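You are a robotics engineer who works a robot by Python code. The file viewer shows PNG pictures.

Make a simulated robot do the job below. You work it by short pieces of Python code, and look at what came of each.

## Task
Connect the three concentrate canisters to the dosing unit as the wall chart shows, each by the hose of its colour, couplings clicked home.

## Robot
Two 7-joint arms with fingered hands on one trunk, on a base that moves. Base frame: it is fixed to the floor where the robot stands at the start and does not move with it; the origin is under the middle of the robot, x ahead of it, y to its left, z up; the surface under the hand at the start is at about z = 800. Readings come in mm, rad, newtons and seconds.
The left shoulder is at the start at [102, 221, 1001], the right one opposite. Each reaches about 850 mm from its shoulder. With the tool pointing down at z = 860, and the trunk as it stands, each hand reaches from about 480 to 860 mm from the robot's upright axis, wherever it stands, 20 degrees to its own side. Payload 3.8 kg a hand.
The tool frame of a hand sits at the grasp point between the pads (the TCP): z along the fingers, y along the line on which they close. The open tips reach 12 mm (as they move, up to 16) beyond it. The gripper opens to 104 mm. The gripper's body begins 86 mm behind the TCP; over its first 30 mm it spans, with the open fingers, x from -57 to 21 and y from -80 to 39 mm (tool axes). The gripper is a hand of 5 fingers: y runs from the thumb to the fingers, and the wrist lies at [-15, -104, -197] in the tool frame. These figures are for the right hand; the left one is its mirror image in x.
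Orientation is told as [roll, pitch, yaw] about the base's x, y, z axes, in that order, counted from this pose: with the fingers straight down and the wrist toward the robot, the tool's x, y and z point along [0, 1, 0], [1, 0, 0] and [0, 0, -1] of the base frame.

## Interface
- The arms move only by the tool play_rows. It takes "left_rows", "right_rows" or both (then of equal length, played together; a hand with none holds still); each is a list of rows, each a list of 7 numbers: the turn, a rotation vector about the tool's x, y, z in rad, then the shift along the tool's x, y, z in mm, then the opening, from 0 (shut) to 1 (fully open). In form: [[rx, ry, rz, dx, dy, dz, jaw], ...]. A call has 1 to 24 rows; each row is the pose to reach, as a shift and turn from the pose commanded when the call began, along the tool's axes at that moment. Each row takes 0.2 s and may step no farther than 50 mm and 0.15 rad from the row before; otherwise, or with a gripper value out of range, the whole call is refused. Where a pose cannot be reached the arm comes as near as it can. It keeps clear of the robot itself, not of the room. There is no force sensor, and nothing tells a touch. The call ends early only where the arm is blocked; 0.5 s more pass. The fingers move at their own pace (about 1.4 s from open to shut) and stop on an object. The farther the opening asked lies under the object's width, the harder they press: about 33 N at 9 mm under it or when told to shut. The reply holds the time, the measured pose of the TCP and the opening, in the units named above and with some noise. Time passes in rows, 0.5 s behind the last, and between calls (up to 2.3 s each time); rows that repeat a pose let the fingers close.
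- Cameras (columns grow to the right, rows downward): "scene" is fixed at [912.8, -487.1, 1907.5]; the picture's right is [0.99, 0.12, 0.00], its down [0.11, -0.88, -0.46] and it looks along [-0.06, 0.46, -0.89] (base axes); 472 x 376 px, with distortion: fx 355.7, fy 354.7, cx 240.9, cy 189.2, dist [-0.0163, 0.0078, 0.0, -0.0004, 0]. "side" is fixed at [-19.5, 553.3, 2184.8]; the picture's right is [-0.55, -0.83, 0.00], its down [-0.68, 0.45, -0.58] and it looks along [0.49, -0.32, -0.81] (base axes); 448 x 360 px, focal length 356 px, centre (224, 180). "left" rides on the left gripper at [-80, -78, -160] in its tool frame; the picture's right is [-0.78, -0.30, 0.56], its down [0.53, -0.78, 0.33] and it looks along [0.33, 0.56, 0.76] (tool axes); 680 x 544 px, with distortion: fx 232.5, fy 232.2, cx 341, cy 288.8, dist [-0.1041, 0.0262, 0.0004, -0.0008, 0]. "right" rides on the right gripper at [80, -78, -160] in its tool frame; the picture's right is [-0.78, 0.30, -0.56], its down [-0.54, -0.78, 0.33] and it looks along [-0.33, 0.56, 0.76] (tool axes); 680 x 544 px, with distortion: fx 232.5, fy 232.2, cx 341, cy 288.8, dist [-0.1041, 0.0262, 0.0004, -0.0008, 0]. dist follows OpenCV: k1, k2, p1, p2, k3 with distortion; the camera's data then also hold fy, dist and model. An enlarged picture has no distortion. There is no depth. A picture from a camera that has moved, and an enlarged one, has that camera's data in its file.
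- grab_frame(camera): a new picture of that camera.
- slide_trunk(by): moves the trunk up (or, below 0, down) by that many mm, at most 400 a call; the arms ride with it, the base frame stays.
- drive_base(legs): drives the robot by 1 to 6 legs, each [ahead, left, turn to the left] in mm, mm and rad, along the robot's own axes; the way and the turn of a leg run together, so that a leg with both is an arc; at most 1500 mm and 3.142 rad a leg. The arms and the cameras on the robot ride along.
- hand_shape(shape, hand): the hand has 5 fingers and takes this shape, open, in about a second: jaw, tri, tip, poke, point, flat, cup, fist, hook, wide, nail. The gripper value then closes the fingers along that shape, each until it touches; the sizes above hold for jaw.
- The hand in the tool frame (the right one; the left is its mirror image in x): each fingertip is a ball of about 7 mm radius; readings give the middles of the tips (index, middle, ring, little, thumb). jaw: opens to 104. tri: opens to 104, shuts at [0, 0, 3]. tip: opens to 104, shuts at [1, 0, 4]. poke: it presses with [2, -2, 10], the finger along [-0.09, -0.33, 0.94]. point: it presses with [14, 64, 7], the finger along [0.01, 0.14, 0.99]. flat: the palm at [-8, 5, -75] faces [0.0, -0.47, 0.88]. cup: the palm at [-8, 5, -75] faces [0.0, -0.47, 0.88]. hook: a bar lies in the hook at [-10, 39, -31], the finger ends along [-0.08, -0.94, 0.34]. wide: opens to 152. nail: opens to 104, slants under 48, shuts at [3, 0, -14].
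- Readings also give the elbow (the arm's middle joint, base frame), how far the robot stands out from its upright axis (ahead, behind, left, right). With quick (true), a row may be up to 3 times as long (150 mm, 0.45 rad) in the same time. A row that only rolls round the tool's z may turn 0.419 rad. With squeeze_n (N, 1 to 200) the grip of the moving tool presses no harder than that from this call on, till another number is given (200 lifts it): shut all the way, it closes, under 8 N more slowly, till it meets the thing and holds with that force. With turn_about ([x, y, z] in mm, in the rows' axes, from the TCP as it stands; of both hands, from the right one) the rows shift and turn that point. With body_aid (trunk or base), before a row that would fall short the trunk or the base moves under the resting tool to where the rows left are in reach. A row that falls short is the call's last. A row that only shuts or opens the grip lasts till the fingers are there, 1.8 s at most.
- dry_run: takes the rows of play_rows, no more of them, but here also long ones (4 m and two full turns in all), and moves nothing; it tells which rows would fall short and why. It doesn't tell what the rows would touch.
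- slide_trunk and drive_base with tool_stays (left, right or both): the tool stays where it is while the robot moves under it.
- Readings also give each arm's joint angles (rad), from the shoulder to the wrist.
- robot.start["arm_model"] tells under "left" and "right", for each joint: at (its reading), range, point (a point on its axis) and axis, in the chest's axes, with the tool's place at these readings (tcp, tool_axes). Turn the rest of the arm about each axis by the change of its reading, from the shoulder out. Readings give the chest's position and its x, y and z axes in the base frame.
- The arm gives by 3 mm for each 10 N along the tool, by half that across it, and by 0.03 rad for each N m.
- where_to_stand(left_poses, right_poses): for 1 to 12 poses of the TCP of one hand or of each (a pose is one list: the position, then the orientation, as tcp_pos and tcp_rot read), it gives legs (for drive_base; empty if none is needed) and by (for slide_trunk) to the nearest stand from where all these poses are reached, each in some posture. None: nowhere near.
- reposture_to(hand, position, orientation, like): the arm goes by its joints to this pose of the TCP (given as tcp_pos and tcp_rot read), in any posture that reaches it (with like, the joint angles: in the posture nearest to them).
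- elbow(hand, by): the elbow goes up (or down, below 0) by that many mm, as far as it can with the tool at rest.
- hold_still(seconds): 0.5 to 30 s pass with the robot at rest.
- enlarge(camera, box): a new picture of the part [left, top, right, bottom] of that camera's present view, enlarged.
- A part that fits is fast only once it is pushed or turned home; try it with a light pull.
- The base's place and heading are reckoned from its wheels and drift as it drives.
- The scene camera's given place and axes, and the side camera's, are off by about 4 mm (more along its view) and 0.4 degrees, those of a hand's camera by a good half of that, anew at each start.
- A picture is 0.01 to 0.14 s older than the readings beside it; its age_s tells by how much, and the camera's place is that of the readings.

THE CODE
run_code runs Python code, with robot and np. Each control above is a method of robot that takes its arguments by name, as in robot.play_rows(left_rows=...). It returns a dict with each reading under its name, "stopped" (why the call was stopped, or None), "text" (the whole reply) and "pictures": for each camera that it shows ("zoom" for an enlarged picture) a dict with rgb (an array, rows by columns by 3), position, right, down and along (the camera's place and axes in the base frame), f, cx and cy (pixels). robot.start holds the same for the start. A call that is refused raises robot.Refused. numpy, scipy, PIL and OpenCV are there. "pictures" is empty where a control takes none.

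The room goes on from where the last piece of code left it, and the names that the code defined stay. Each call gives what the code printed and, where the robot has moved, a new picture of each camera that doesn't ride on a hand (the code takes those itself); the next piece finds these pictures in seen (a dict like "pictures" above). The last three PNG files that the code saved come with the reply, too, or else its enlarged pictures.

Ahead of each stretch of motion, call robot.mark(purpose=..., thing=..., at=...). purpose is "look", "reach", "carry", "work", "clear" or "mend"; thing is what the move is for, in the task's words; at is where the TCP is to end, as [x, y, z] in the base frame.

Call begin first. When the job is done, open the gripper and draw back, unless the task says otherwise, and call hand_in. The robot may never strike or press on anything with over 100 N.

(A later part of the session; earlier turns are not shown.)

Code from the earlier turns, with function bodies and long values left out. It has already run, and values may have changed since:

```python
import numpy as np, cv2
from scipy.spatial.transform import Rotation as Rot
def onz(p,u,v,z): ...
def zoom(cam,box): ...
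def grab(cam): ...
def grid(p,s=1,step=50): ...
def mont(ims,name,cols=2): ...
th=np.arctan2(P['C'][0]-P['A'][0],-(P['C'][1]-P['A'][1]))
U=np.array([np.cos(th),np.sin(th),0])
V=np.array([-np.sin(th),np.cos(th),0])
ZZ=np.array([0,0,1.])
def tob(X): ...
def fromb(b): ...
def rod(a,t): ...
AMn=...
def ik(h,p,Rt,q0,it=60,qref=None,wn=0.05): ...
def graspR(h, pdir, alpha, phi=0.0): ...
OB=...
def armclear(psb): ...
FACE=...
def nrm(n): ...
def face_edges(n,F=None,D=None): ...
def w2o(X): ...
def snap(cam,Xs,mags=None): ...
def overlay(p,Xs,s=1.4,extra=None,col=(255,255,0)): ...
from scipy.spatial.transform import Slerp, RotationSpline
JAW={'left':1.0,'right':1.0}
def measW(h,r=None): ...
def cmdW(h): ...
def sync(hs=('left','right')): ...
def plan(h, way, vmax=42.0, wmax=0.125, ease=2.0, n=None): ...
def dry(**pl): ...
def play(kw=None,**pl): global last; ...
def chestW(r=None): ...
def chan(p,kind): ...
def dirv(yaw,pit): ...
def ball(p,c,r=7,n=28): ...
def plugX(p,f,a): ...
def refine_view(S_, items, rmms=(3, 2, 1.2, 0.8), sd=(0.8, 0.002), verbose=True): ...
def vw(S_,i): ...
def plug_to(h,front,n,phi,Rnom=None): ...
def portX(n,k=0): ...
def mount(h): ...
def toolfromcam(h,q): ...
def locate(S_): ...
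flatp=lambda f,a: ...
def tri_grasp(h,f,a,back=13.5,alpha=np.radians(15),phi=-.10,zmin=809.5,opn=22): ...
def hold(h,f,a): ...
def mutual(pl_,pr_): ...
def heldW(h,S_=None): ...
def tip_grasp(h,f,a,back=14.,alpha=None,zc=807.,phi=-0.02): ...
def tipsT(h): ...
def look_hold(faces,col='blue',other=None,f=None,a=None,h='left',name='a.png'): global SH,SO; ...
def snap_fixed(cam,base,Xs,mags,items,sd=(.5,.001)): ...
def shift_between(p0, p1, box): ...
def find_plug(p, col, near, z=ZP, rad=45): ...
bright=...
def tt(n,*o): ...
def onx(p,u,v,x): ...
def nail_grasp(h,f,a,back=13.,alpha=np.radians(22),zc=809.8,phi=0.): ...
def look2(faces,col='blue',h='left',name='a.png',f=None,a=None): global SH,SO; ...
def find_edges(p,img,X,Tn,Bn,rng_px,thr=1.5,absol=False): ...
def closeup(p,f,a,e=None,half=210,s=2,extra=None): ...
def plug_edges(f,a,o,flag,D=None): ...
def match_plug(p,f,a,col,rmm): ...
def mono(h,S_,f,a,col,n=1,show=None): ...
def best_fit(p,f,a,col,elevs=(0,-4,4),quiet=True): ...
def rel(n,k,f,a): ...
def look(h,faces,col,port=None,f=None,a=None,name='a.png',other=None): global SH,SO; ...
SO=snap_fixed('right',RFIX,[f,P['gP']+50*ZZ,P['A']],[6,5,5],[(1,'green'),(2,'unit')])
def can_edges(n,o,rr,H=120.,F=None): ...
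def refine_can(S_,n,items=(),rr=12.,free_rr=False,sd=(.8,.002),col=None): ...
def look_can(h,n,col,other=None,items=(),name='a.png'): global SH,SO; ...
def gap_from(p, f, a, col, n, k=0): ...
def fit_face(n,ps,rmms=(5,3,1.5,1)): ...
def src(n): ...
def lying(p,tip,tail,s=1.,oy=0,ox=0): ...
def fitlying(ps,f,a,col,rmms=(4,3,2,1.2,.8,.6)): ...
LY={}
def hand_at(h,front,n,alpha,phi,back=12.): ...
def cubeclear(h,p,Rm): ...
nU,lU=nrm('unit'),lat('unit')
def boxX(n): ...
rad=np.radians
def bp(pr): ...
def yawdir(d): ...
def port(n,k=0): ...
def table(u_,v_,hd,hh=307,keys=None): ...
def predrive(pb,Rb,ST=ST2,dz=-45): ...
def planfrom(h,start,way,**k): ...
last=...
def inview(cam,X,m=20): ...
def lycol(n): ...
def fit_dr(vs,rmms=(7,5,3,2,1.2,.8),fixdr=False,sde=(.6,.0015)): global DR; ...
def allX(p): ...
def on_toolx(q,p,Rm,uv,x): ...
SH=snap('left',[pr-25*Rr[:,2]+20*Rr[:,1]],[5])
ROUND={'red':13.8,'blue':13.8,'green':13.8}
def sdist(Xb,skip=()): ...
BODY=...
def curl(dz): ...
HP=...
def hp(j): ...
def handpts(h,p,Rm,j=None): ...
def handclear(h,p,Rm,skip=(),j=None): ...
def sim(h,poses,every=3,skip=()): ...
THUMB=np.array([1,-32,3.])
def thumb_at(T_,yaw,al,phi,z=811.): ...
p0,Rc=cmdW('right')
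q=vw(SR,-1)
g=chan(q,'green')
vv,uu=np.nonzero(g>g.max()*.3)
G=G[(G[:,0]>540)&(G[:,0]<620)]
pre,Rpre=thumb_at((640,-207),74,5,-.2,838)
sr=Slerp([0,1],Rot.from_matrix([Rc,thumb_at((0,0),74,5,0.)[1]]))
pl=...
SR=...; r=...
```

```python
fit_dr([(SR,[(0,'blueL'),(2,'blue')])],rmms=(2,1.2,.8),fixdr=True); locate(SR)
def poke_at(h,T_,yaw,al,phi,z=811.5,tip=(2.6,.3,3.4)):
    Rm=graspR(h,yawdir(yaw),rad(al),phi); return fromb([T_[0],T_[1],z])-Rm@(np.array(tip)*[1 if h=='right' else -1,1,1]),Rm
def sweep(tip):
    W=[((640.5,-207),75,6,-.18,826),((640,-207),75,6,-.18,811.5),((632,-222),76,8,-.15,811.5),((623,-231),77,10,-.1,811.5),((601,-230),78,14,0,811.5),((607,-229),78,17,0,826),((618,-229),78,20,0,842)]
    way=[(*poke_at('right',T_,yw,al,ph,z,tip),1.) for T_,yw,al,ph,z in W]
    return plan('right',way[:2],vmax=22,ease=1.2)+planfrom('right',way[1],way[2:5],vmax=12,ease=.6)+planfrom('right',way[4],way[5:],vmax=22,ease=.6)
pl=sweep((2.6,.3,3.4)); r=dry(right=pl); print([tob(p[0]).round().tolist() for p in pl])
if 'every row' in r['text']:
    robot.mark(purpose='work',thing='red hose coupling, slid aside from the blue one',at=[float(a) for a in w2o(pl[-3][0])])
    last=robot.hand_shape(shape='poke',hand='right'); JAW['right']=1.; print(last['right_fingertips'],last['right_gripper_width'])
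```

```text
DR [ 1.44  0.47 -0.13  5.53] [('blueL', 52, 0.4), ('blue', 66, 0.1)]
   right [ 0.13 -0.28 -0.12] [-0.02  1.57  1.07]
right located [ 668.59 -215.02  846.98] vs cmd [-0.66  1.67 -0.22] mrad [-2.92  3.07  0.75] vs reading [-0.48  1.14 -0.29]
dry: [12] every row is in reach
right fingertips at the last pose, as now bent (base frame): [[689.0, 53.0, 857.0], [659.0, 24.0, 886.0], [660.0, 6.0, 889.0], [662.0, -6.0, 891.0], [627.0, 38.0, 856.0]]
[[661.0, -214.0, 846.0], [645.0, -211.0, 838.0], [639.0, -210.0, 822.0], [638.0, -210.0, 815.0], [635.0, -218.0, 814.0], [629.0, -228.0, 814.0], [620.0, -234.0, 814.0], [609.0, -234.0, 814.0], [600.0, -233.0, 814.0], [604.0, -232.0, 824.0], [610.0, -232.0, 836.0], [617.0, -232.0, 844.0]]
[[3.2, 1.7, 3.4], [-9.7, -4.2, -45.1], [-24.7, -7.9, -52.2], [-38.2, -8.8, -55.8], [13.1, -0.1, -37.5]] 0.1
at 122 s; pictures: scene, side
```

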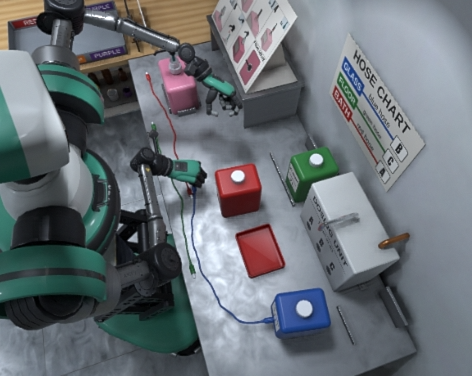

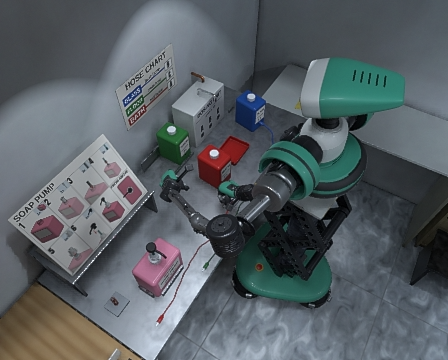

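```python
RED0=[FACE['red'][0].copy(),FACE['red'][1]]
c=RED0[0]+25*U
SD=snap('side',[c+40*ZZ+30*U],[6]); SS=snap('scene',[c+60*ZZ+50*U],[6]); SR=snap('right',[c+55*ZZ,FACE['blue'][0]+55*ZZ,LY['blueL'][0]],[2.5,5,5]); SL=snap('left',[c+60*ZZ+40*U],[2.5])
X=np.vstack([face_edges('red')[0],boxX('red'),boxX('tray')])
mont([overlay(bright(vw(S_,0),1.3),X,s) for S_,s in((SD,1.65),(SS,1.58),(SR,1.1),(SL,1.1))],'a.png'); print(last['text'])
```

```text
time_s: 121.9
left_tcp_pos: [774.2, 227.9, 999.8]
left_tcp_rot: [-0.525, 0.004, 0.117]
left_gripper_width: 31.7
left_shape: nail
left_fingertips: [[-1.7, 21.9, -13.4], [9.5, -3.8, -47.3], [25.1, -6.9, -55.3], [37.3, -7.6, -61.9], [-1.7, -23.0, -14.2]]
left_joint angles: [0.63, 1.688, -0.984, 1.953, 2.201, -0.534, -0.176]
left_elbow: [357.3, 299.1, 1293.6]
right_tcp_pos: [697.6, 86.3, 847.9]
right_tcp_rot: [0.086, -0.201, 0.154]
right_gripper_width: 0.1
right_shape: poke
right_fingertips: [[3.2, 1.7, 3.4], [-9.7, -4.2, -45.1], [-24.7, -7.9, -52.2], [-38.2, -8.8, -55.8], [13.1, -0.1, -37.5]]
right_joint angles: [0.6, -0.215, -1.656, 1.431, -0.264, -1.705, 1.78]
right_elbow: [676.6, -274.9, 1039.4]
trunk travel left (down, up): [-346.0, 111.0]
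robot x, y, heading: [478.5, -201.7, 0.296]
stands out: [473.0, 353.0, 576.0, 304.0]
chest position: [459.1, -207.0, 1275.1]
chest axes: [[0.9555, 0.2931, -0.0336], [-0.2933, 0.956, -0.0002], [0.032, 0.01, 0.9994]]
at 122 s; pictures: a.png
```

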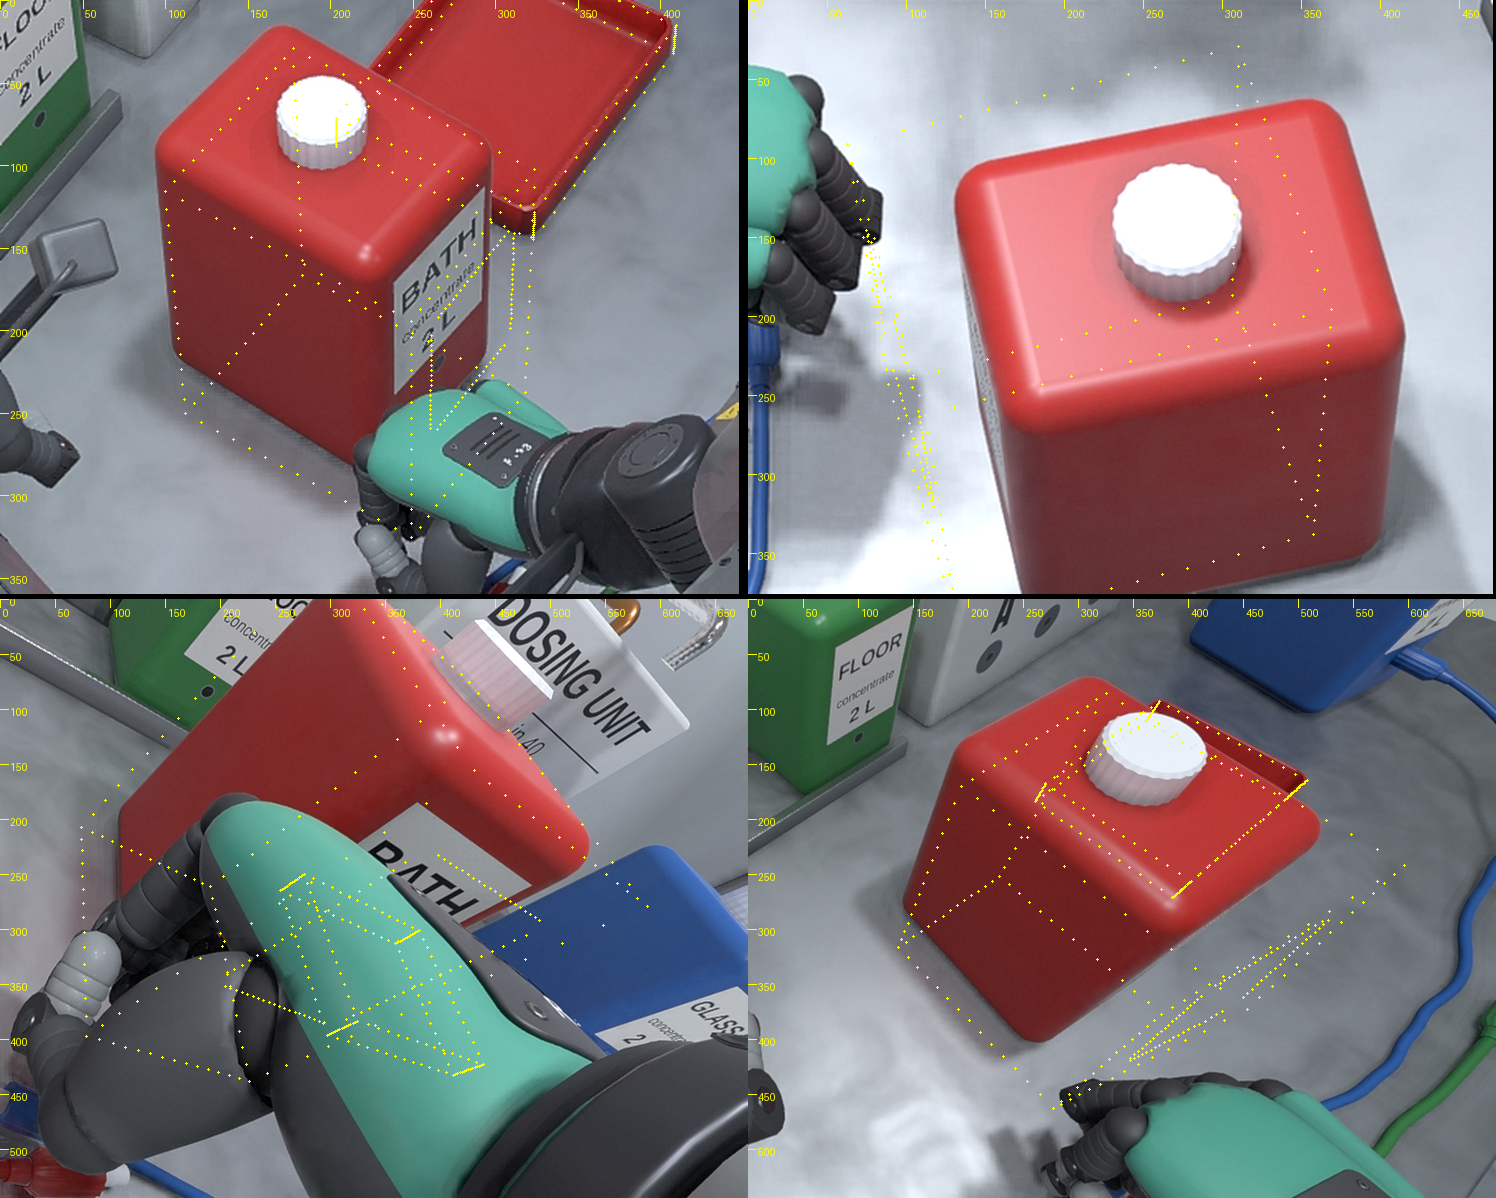

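```python
refine_view(SR,[(1,'blue')]) if False else None
pS=vw(SD,0)
cap=onz(vw(SS,0),(1177-748)/1.58,218/1.58,992); cap2=onz(pS,322/1.65,108/1.65,992); print(tob(cap),tob(cap2))
yw=th+rad(-5); FACE['red']=[np.r_[((cap+cap2)/2-65*dirv(yw,0))[:2],RED0[0][2]],yw]
FACE['red']=fit_face('red',[pS],rmms=(6,4,2,1)); FACE['red']=fit_face('red',[pS,vw(SR,0)],rmms=(2,1.5,1))
def setOB(n): OB[n]=(list(tob(FACE[n][0]+65*nrm(n))[:2])+[887],[65,50,85],FACE[n][1]-th); OB[n+'cap']=(OB[n][0][:2]+[982],[18,18,10],0)
setOB('red'); setOB('blue'); print(tob(FACE['red'][0]),np.degrees(FACE['red'][1]-th),'centre moved',tob(FACE['red'][0]+65*nrm('red')-RED0[0]-65*dirv(RED0[1],0)))
X=np.vstack([face_edges('red')[0],can_edges('red',pS['position'],13.8)[0]])
mont([overlay(bright(vw(S_,0),1.3),np.vstack([face_edges('red')[0],can_edges('red',vw(S_,0)['position'],13.8)[0]]),s) for S_,s in((SD,1.65),(SS,1.58),(SR,1.1),(SL,1.1))],'a.png')
```

```text
[ 776.31 -327.84  992.  ] [ 775.47 -325.63  992.  ]
red moved (in,left) [0.43 0.58] deg -0.29 n 80 med 0.09
red moved (in,left) [-0.1   0.06] deg -0.03 n 109 med 0.21
[ 711.53 -320.47  852.32] -5.311937677346768 centre moved [ 24.45 -15.74   0.  ]
at 122 s; pictures: a.png
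```

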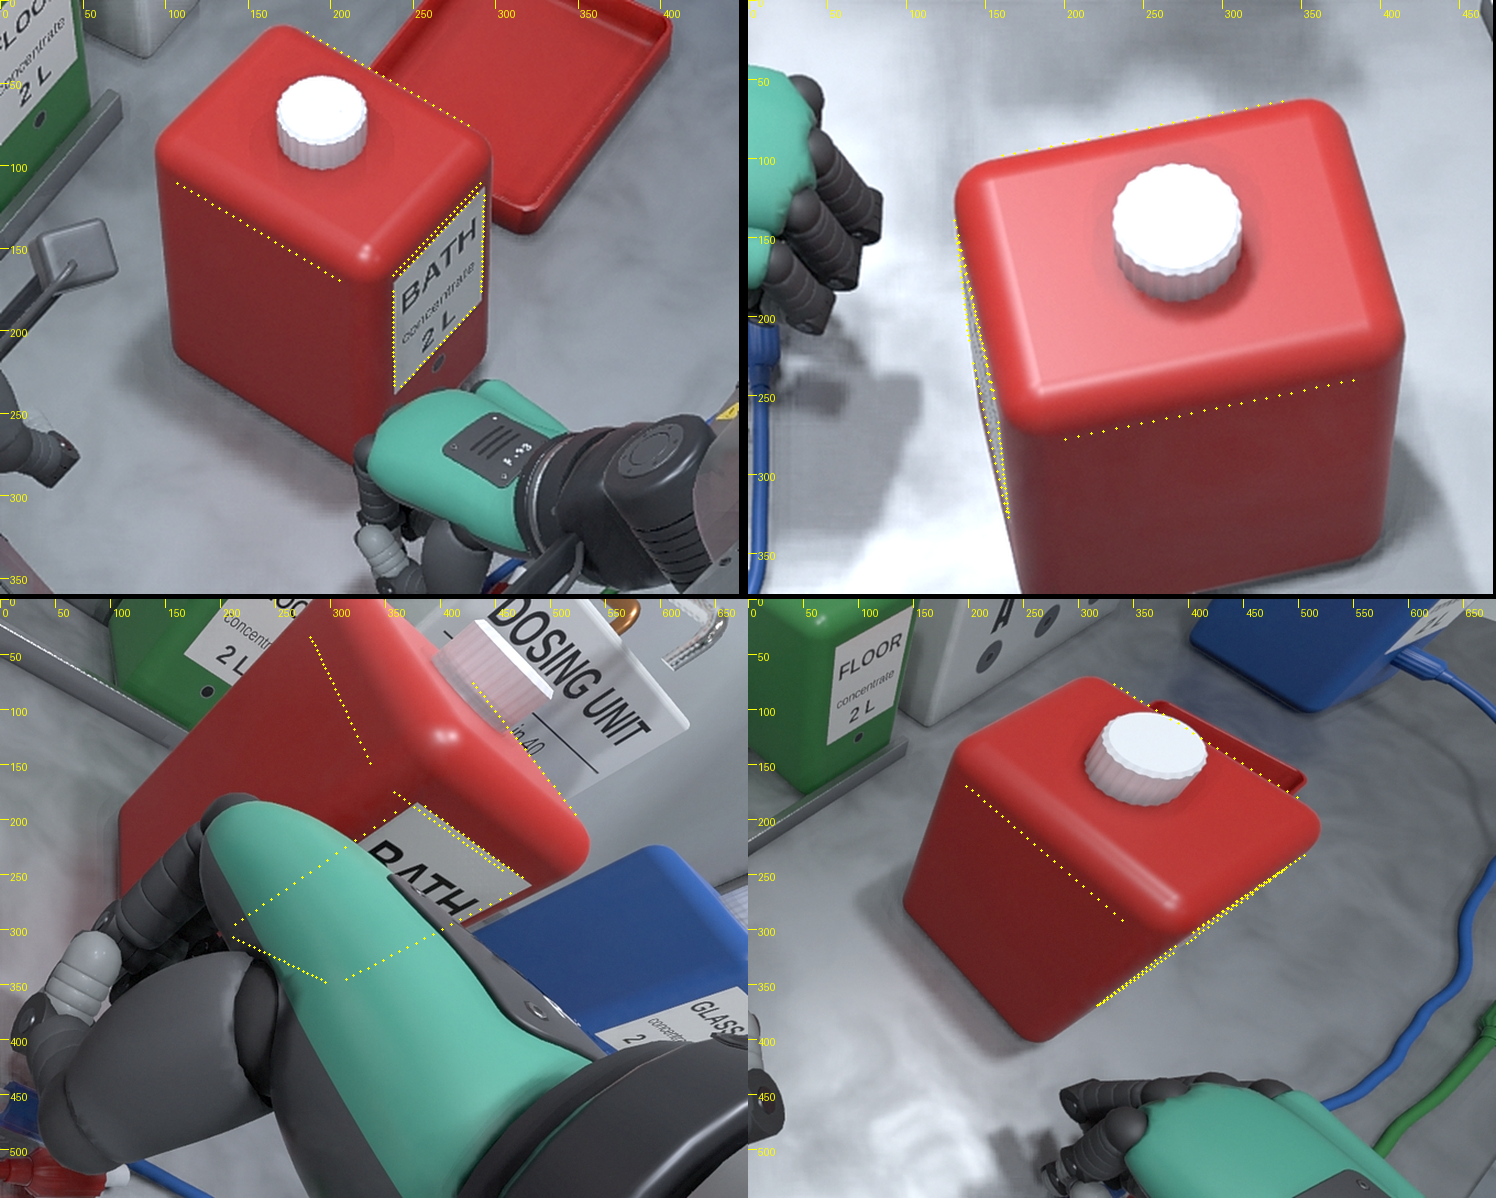

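```python
def sweep(tip):
    W=[((640.5,-207),75,6,-.18,826),((640,-207),75,6,-.18,811.3),((632,-222),76,8,-.15,811.3),((623,-231),77,10,-.1,811.3),((601,-230),78,14,0,811.3),((606,-228),78,16,0,826),((612,-222),78,20,0,850)]
    way=[(*poke_at('right',T_,yw,al,ph,z,tip),1.) for T_,yw,al,ph,z in W]
    return plan('right',way[:2],vmax=20,ease=1.2)+[way[1]]+planfrom('right',way[1],way[2:5],vmax=11,ease=.6)+[way[4]]+planfrom('right',way[4],way[5:],vmax=22,ease=.6)
pl=sweep((3.2,1.7,3.4)); r=dry(right=pl)
if 'every row' in r['text']:
    r=play(right=pl); print(r['right_fingertips'])
    c=fromb([615,-228,810]); SR=snap('right',[c,FACE['red'][0]+55*ZZ],[3,2.5]); SL=snap('left',[c,FACE['unit'][0],FACE['green'][0]+55*ZZ],[5,5,3.5]); SD=snap('side',[c],[6]); SS=snap('scene',[c],[6])
    mont([overlay(bright(vw(S_,0),1.3),allX(vw(S_,0)),s) for S_,s in((SR,1.1),(SL,1.1),(SD,1.65),(SS,1.58))],'a.png')
```

```text
dry: [15] every row is in reach
right fingertips at the last pose, as now bent (base frame): [[649.0, 56.0, 849.0], [649.0, 28.0, 891.0], [650.0, 10.0, 893.0], [651.0, -3.0, 890.0], [648.0, 52.0, 891.0]]
right t 125.4 bench [ 608.55 -227.48  851.17] err [-0.92 -1.76 -0.93] rot err mrad [ 1.27 -3.34  0.83] w 0.1 q [0.555, 0.059, -1.656, 1.815, -0.194, -1.539, 1.901] elbow [ 483.84 -615.39 1018.67]
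chest [458.9, -206.9, 1274.5] [0.9554, 0.2933, -0.034] ["right joints allow a turn about the tool's z of: [0.698, -6.283]"]
[[2.5, 0.8, 3.0], [-8.6, -4.1, -47.0], [-25.1, -6.2, -54.7], [-37.1, -9.1, -62.2], [5.8, -2.5, -41.0]]
at 125 s; pictures: scene, side, a.png
```

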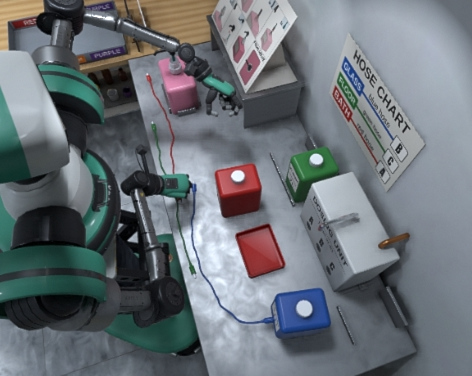

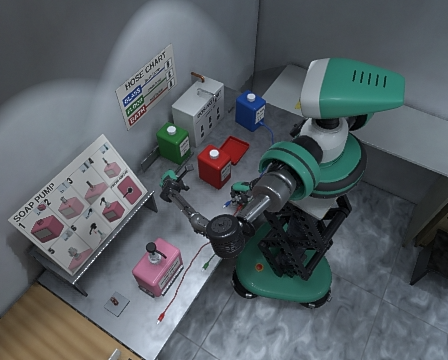

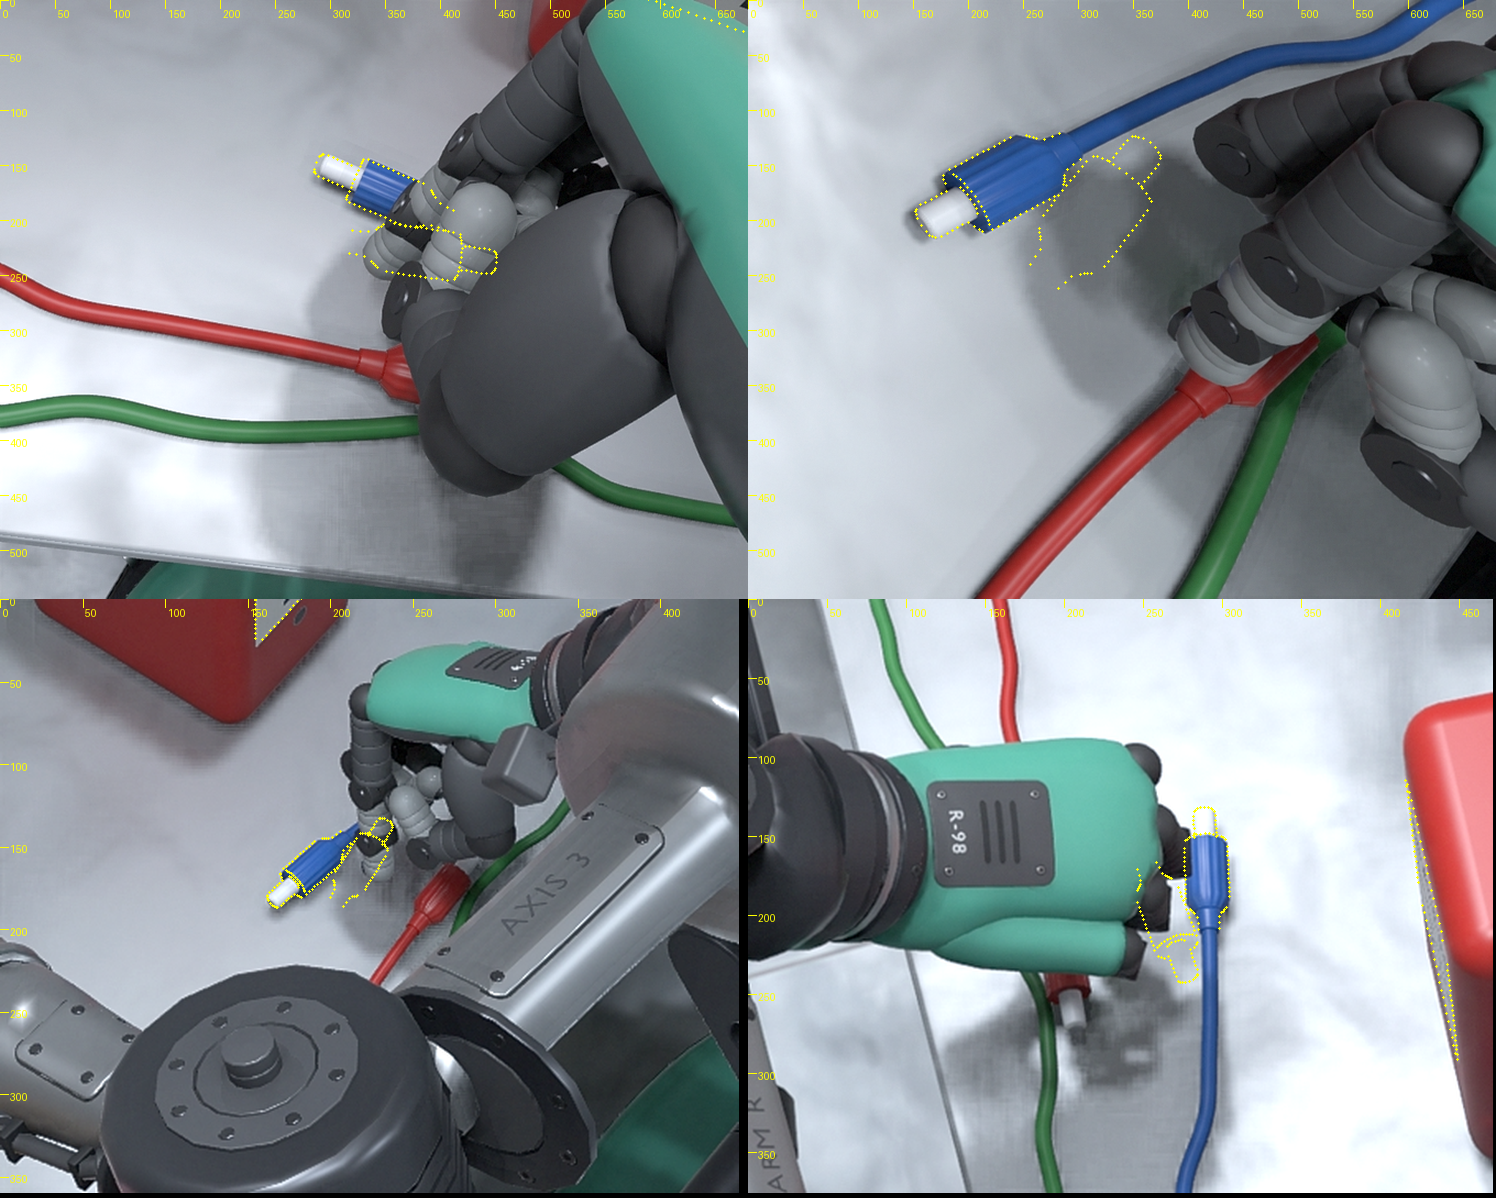

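```python
def refL(S_,items): 
    fit_dr([(S_,items)],rmms=(3,2,1.2,.8),fixdr=True)
refine_view(SL,[(1,'unit'),(2,'green')])
LY['blueL']=fitlying([vw(SL,0),vw(SS,0)],*LY['blueL'],'blue',rmms=(2,1.2,.8,.6))
f,a=LY['blueL']; pg,Rg=nail_grasp('right',f,a,15,rad(25))
sync(['right'])
robot.mark(purpose='reach',thing='free coupling of the blue hose',at=[float(a_) for a_ in w2o(pg)])
last=robot.hand_shape(shape='nail',hand='right'); JAW['right']=1.
pl=plan('right',[(pg+33*ZZ-6*U,Rg,.24),(pg+17*ZZ,Rg,.24)],n=7); pl=[(p,R_,.24) for p,R_,j in pl]; r=dry(right=pl)
if 'every row' in r['text']:
    r=play(dict(squeeze_n=5),right=pl); print(r['right_fingertips'])
    SR=snap('right',[f-5*a,FACE['red'][0]+55*ZZ,FACE['blue'][0]+55*ZZ],[6,2.5,5]); SL=snap('left',[f-10*a+10*ZZ,FACE['unit'][0],FACE['green'][0]+55*ZZ],[6,5,3.5]); SS=snap('scene',[f],[6])
    refL(SR,[(0,'blueL'),(1,'red'),(2,'blue')]); locate(SR); refine_view(SL,[(1,'unit'),(2,'green')])
    T_=tipsT('right'); b=np.cross(a,ZZ); print('tips s,lat,z',((T_-f)@np.stack([a,b,ZZ],1))[[0,4]])
    mont([overlay(bright(vw(S_,i),1.3),np.vstack([plugX(vw(S_,i),f,a),face_edges('red')[0]]+[ball(vw(S_,i),t) for t in T_[[0,4]]]),s) for S_,i,s in((SR,0,1.1),(SL,0,1.1),(SR,1,1.1),(SS,0,1.58))],'a.png')
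```

```text
left view shift [0.14 0.25 0.3 ] mrad [0.13 0.96 0.43] n 176 med px 0.08
plug fit n [64, 65] med 0.53 sd [0.12 0.19 0.26 0.36 0.36]
    blue front [ 651.04 -215.68  810.35] yaw 76.8
dry: [7] every row is in reach
right fingertips at the last pose, as now bent (base frame): [[739.0, 84.0, 811.0], [686.0, 42.0, 853.0], [686.0, 24.0, 853.0], [688.0, 10.0, 854.0], [627.0, 60.0, 812.0]]
right t 128.3 bench [ 650.7  -226.23  813.57] err [1.62 0.01 0.66] rot err mrad [ 0.13  2.02 -0.02] w 29.1 q [0.559, 0.084, -1.628, 1.663, -0.211, -1.311, 1.981] elbow [ 485.52 -618.69 1019.47]
chest [458.8, -206.9, 1274.9] [0.9554, 0.2933, -0.0337] ["right joints allow a turn about the tool's z of: [0.698, -6.283]"]
[[2.4, 20.6, -13.8], [-8.6, -4.1, -47.0], [-25.1, -6.2, -54.7], [-35.7, -7.9, -62.6], [1.6, -23.5, -14.9]]
DR [ 1.44  0.47 -0.13  5.53] [('blueL', 65, 0.8), ('red', 80, 0.5)]
   right [-1.71 -0.08 -0.17] [-1.25  0.39 -1.81]
right located [ 649.87 -222.92  813.8 ] vs cmd [0.8  3.31 0.9 ] mrad [-1.27  2.37  0.7 ] vs reading [-0.83  3.3   0.24]
left view shift [0.12 0.19 0.3 ] mrad [0.1  0.95 0.49] n 176 med px 0.08
tips s,lat,z [[-10.94  21.15  16.94]
 [-12.16 -22.95  17.69]]
at 128 s; pictures: scene, side, a.png
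```

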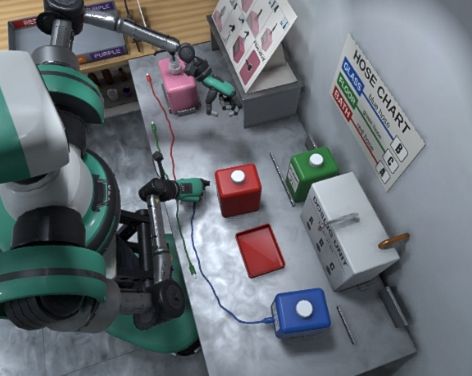

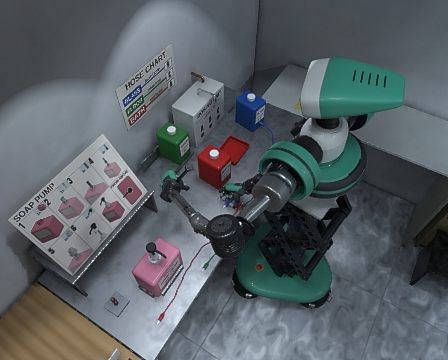

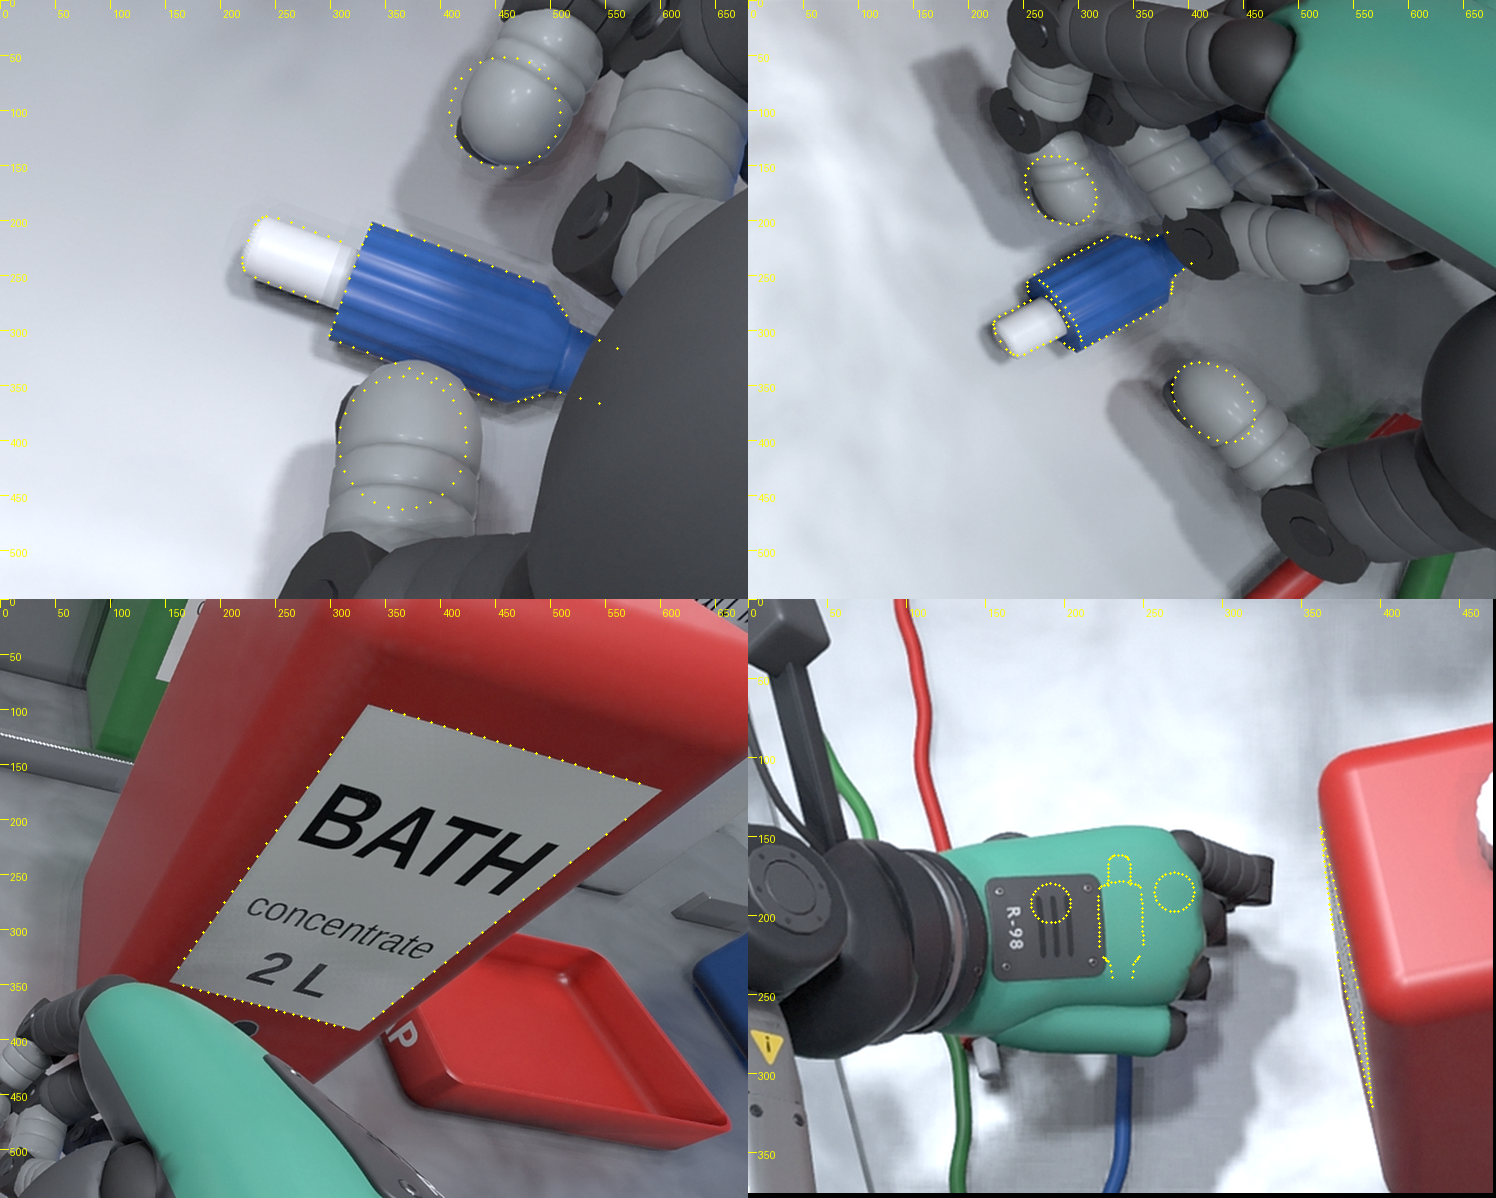

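```python
def pickrows(pg,Rg,j=.24,lift=4):
    return [(pg+9*ZZ,Rg,j),(pg+3*ZZ,Rg,j),(pg,Rg,j),(pg,Rg,j),(pg,Rg,0.)]+[(pg+8*k*ZZ,Rg,0.) for k in range(1,lift+1)]
r=play(dict(squeeze_n=5),right=pickrows(pg,Rg)); print(r['right_fingertips'])
f0,a0=f+32*ZZ,a
f,a=look('right',[(FACE['red'][0]+55*ZZ,2.5,'red')],'blue',f=f0,a=a0,other='left')
```

```text
right t 131.5 bench [ 649.8  -229.88  827.27] err [ 0.72 -3.65 -0.64] rot err mrad [3.05 1.34 0.98] w 10.0 q [0.569, 0.101, -1.616, 1.717, -0.197, -1.342, 1.962] elbow [ 490.5  -624.38 1023.27]
chest [458.9, -207.0, 1274.7] [0.9554, 0.2933, -0.0339] ["right joints allow a turn about the tool's z of: [0.698, -6.283]"]
[[3.2, 11.4, -13.7], [-8.3, -3.4, -57.5], [-25.0, -6.2, -64.4], [-37.1, -6.6, -68.6], [2.6, -15.0, -14.7]]
right view shift [0.5  2.11 1.18] mrad [ 0.34  0.04 -0.44] n 69 med px 0.05
right located [ 649.8  -226.66  827.84] vs cmd [ 0.73 -0.42 -0.07] mrad [1.77 2.43 1.25] vs reading [0.01 3.22 0.57]
   scores [(46.8, 3.3), (46.7, 3.3), (46.7, 3.2)]
held: front [16.11 -1.3  -8.36] axis [ 0.93 -0.    0.37] alpha 21.8 axis at x=0 [ -1.27 -14.8 ]
   plug [ 651.09 -215.62  842.24] [0.23 0.97 0.06]
at 132 s; pictures: scene, side, a.png
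```

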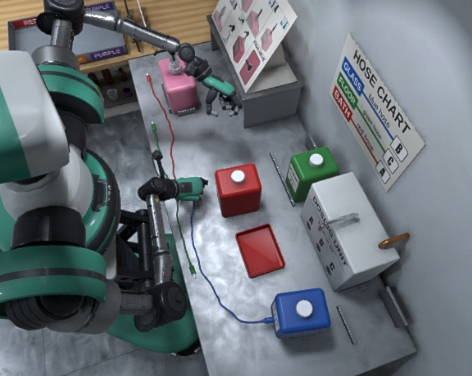

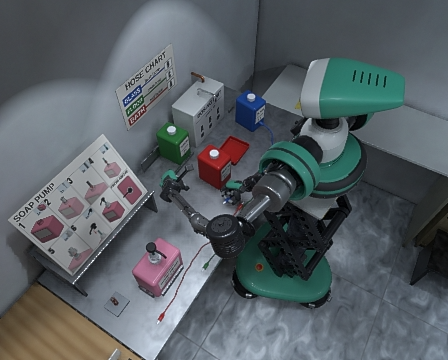

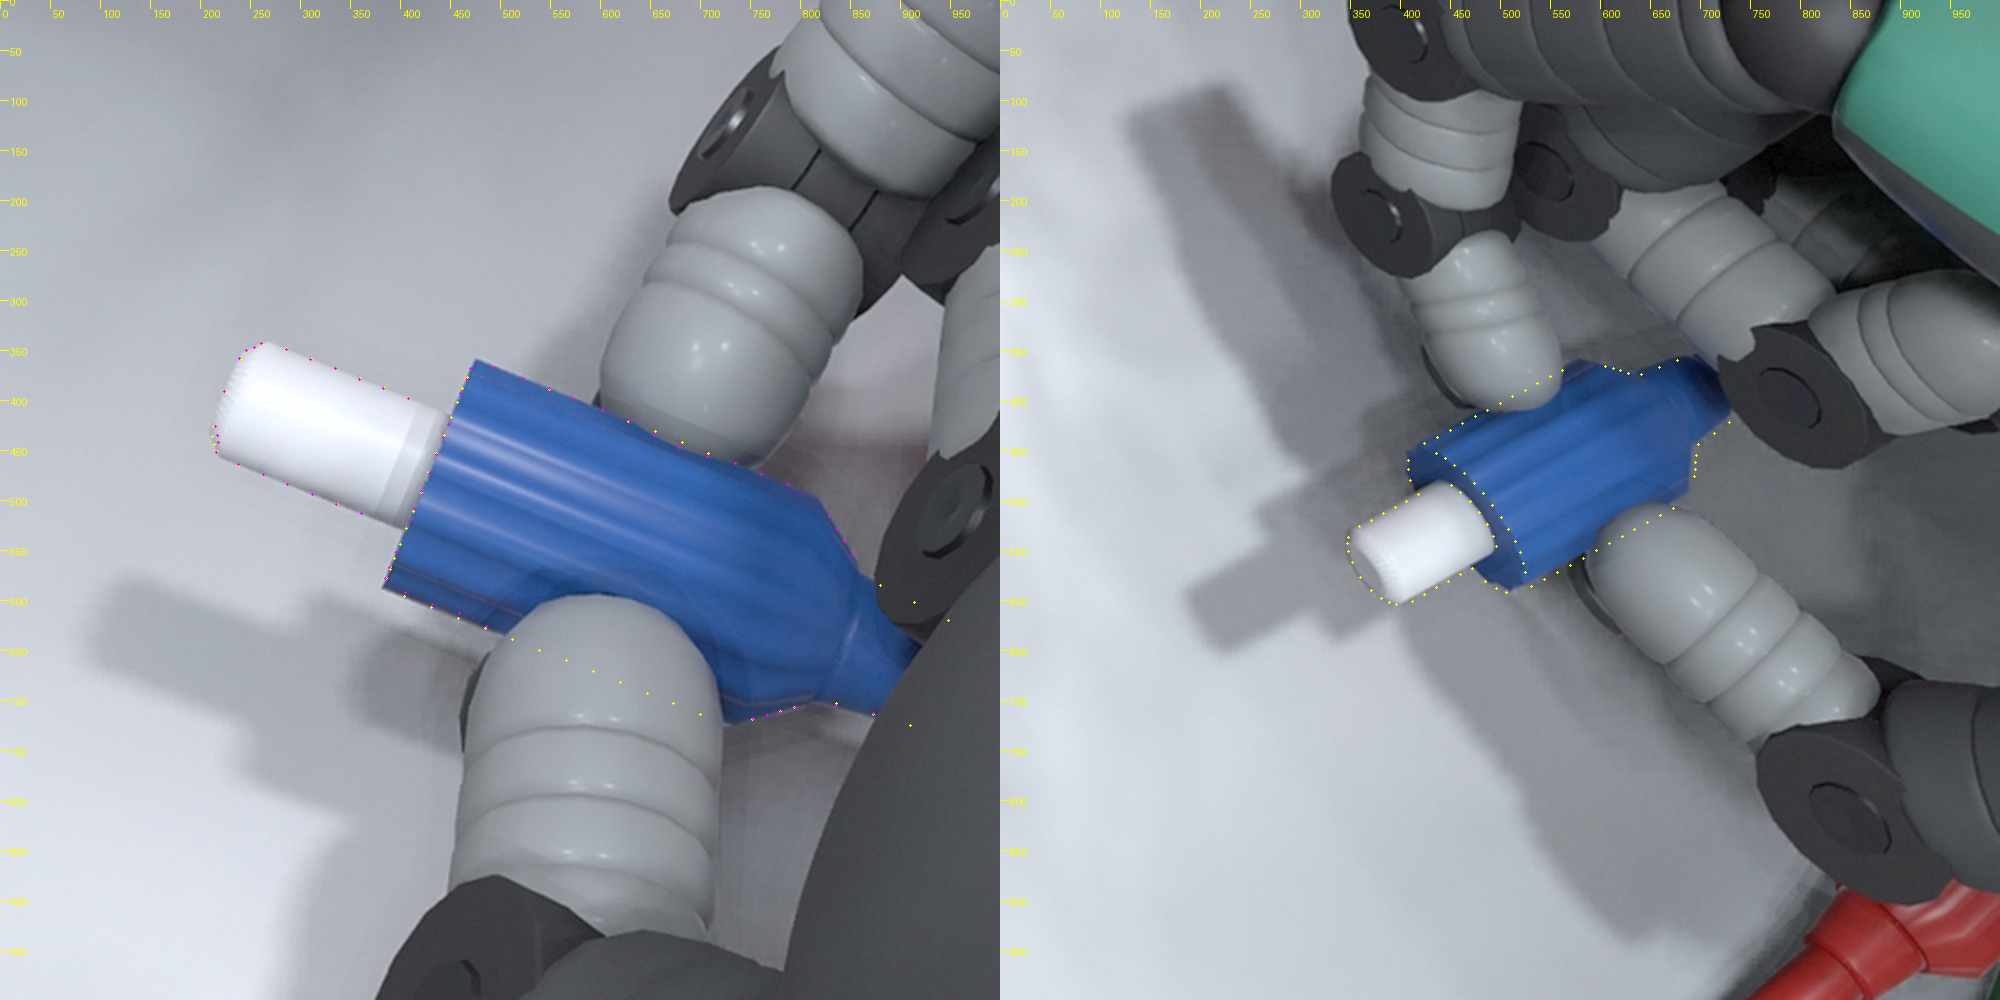

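```python
def pdir(yaw,el): return dirv(th+rad(yaw),rad(el))
print(tob(pdir(0,10)))
def carry_way(h,W): return [(*plug_to(h,fromb(p_),pdir(yw,el),ph),0.) for p_,yw,el,ph in W]
B_=tob(port('unit',0))
W=[([660,-285,922],68,20,.05),([690,-405,970],42,28,.15),([795,-515,950],12,22,.2),([875,-565,880],0,11,.2),(B_+[-42,0,1],0,6,.2)]
way=carry_way('right',W); pl=plan('right',way,vmax=36,ease=2.5); sim('right',pl,2,('bench',)); r=dry(right=pl)
pe,Re=plug_to('right',port('unit',0)+10*nU,pdir(0,13),.2); r=dry(right=plan('right',way+[(pe,Re,0)],vmax=44)); print(cubeclear('right',*way[-1][:2]))
```

```text
[0.98 0.   0.17]
0 [ 650. -230.  834.] j0.00 e0.0 q [ 0.57  0.11 -1.61  1.74 -0.2  -1.34  1.97] lim0.51 elb [ 487. -630. 1020.] arm 112 red hand (28, 'red', 3)
2 [ 654. -263.  880.] j0.00 e0.0 q [ 0.56  0.28 -1.55  1.97 -0.24 -1.33  2.07] lim0.54 elb [ 476. -678. 1023.] arm 117 red hand (14, 'red', 3)
4 [ 663. -318.  921.] j0.00 e0.0 q [ 0.51  0.47 -1.48  2.18 -0.31 -1.33  2.23] lim0.33 elb [ 452. -729. 1031.] arm 133 red hand (6, 'red', 3)
6 [ 677. -381.  948.] j0.00 e0.0 q [ 0.45  0.61 -1.38  2.32 -0.34 -1.41  2.37] lim0.19 elb [ 429. -764. 1041.] arm 155 red hand (33, 'red', 0)
8 [ 707. -440.  950.] j0.00 e0.0 q [ 0.42  0.67 -1.27  2.33 -0.3  -1.5   2.49] lim0.19 elb [ 420. -778. 1048.] arm 155 red hand (58, 'red', 5)
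10 [ 757. -489.  941.] j0.00 e0.0 q [ 0.45  0.62 -1.14  2.2  -0.2  -1.58  2.54] lim0.31 elb [ 433. -770. 1047.] arm 134 red hand (83, 'red', 5)
12 [ 809. -531.  921.] j0.00 e0.0 q [ 0.51  0.53 -1.04  1.99 -0.11 -1.64  2.55] lim0.37 elb [ 457. -750. 1045.] arm 118 red hand (88, 'blue', 3)
14 [ 853. -560.  875.] j0.00 e0.0 q [ 0.58  0.41 -1.    1.68 -0.03 -1.6   2.53] lim0.41 elb [ 484. -723. 1045.] arm 109 red hand (54, 'tray', 9)
16 [ 898. -568.  842.] j0.00 e0.0 q [ 0.69  0.27 -0.98  1.34  0.04 -1.52  2.45] lim0.49 elb [ 519. -688. 1055.] arm 81 spout hand (29, 'spout', 19)
17 [ 904. -568.  839.] j0.00 e0.0 q [ 0.71  0.25 -0.98  1.29  0.05 -1.5   2.44] lim0.50 elb [ 525. -682. 1058.] arm 75 spout hand (25, 'spout', 19)
dry: [18] every row is in reach
right fingertips at the last pose, as now bent (base frame): [[1061.0, -153.0, 851.0], [1029.0, -159.0, 885.0], [1012.0, -164.0, 885.0], [1001.0, -169.0, 883.0], [1050.0, -131.0, 857.0]]
dry: [18] every row is in reach
right fingertips at the last pose, as now bent (base frame): [[1109.0, -131.0, 848.0], [1074.0, -139.0, 879.0], [1057.0, -144.0, 876.0], [1045.0, -149.0, 873.0], [1097.0, -109.0, 854.0]]
(np.float64(29.606741021553148), 'spout')
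at 132 s; pictures: scene, side
```

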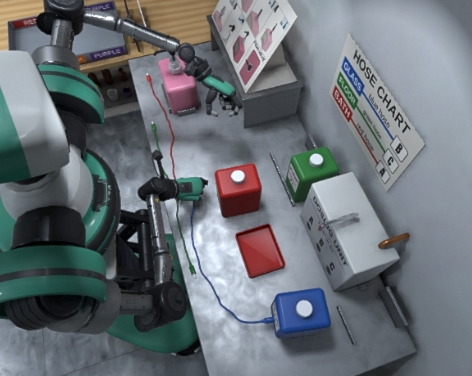

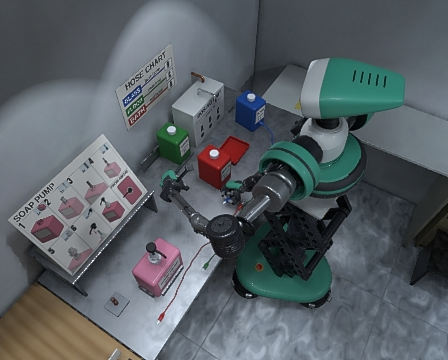

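```python
W=[([645,-285,922],66,20,.0),([675,-410,968],42,28,.12),([795,-515,950],12,22,.2),([875,-565,880],0,11,.2),(B_+[-42,0,1],0,6,.2)]
way=carry_way('right',W); pl=plan('right',way,vmax=36,ease=2.5); print([handclear('right',p,R_,('bench',),0)[0] for p,R_,j in pl]); r=dry(right=pl)
def look_unit(h,k,col,other=None,extra=(),name='a.png'):
    global SH,SO
    f,a=heldW(h); c=port('unit',k)
    SH=snap(h,[f-4*a]+[port('unit',i) for i in(-1,0,1)]+[FACE[n][0]+55*ZZ for n in extra],[6,4,4,4]+[2.5]*len(extra))
    refine_view(SH,[(1,'unit'),(2,'unit'),(3,'unit')]+[(4+i,n) for i,n in enumerate(extra)],rmms=(4,3,2,1.2,.8),sd=(1.2,.002)); locate(SH); f,a=heldW(h,SH); print('if not slipped:',end=''); rel('unit',k,f,a)
    p=vw(SH,0); f,a,e=best_fit(p,f,a,col); hold(h,f,a); rel('unit',k,f,a); ex=portX('unit',k); ims=[closeup(p,f,a,e,250,2,ex)]
    if other:
        SO=snap(other,[f,FACE['green'][0]+55*ZZ],[6,3.5]); refine_view(SO,[(0,'unit'),(1,'green')]); ims.append(closeup(vw(SO,0),f,a,None,100,5,ex))
    ims+=[overlay(bright(vw(SH,i),1.3),face_edges('unit')[0],1.2) for i in(-1,2+k)]
    mont(ims,name); return f,a
if 'every row' in r['text']:
    robot.mark(purpose='carry',thing='blue hose coupling to port B',at=[float(a_) for a_ in w2o(way[-1][0])])
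    r=play(right=pl); print(r['right_fingertips'])
    f,a=look_unit('right',0,'blue','left')
```

```text
[29, 25, 26, 27, 26, 33, 48, 64, 68, 71, 84, 98, 89, 75, 55, 37, 29, 25]
dry: [18] every row is in reach
right fingertips at the last pose, as now bent (base frame): [[1061.0, -153.0, 851.0], [1029.0, -159.0, 885.0], [1012.0, -164.0, 885.0], [1001.0, -169.0, 883.0], [1050.0, -131.0, 857.0]]
right t 135.5 bench [ 903.02 -570.29  839.77] err [-1.29 -1.84  1.21] rot err mrad [ 0.05 -5.25 -3.56] w 10.0 q [0.712, 0.276, -1.0, 1.307, 0.07, -1.504, 2.457] elbow [ 524.58 -688.06 1060.97]
chest [458.9, -206.9, 1274.6] [0.9554, 0.2932, -0.034] ["right joints allow a turn about the tool's z of: [1.571, -6.283]"]
[[2.9, 10.6, -14.8], [-8.3, -3.4, -57.5], [-25.0, -6.2, -64.4], [-37.1, -6.6, -68.6], [2.6, -15.0, -14.7]]
right view shift [-0.    1.95  0.23] mrad [-0.2  -0.67 -1.1 ] n 122 med px 0.06
right located [ 903.2  -568.04  839.21] vs cmd [-1.11  0.41  0.65] mrad [-1.29 -5.57 -3.15] vs reading [ 0.18  2.25 -0.56]
if not slipped:   front vs port (in,left,up) [-43.19   0.43   1.71] tip [-29.28   0.38   3.25] yaw -0.2 elev 6.3
   scores [(36.3, 8.3), (36.1, 9.4), (36.1, 9.3)]
held: front [15.47  0.15 -6.57] axis [0.94 0.05 0.33] alpha 19.1 axis at x=0 [ -0.66 -11.94]
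   front vs port (in,left,up) [-42.89  -0.61  -0.43] tip [-29.07  -1.48   1.59] yaw -3.6 elev 8.3
left view shift [0.12 0.25 0.22] mrad [0.26 1.   0.45] n 176 med px 0.08
at 136 s; pictures: scene, side, a.png
```

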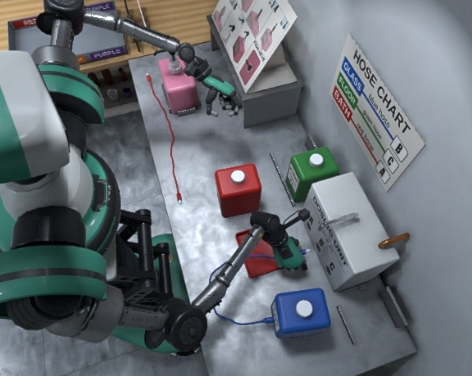

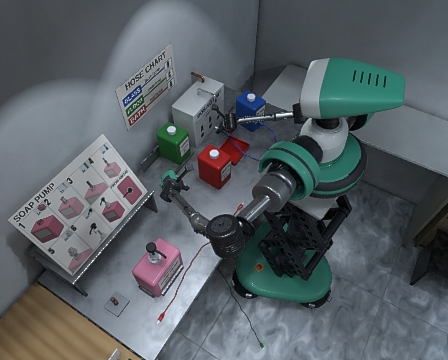

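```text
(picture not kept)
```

```python
z1=zoom('side',[190,230,302,320]); z2=zoom('side',[210,280,310,360]); z3=zoom('scene',[110,170,250,282]); z4=zoom('scene',[130,260,270,372]); pl_=grab('left')
mont([grid(bright(z1,1.6),1.7),grid(bright(z2,1.6),1.7),grid(bright(z3,1.6),1.6),grid(bright(z4,1.6),1.6)],'a.png'); grid(bright(pl_,1.5),1.8).save('b.png')
```

```text
at 136 s; pictures: a.png, b.png
```

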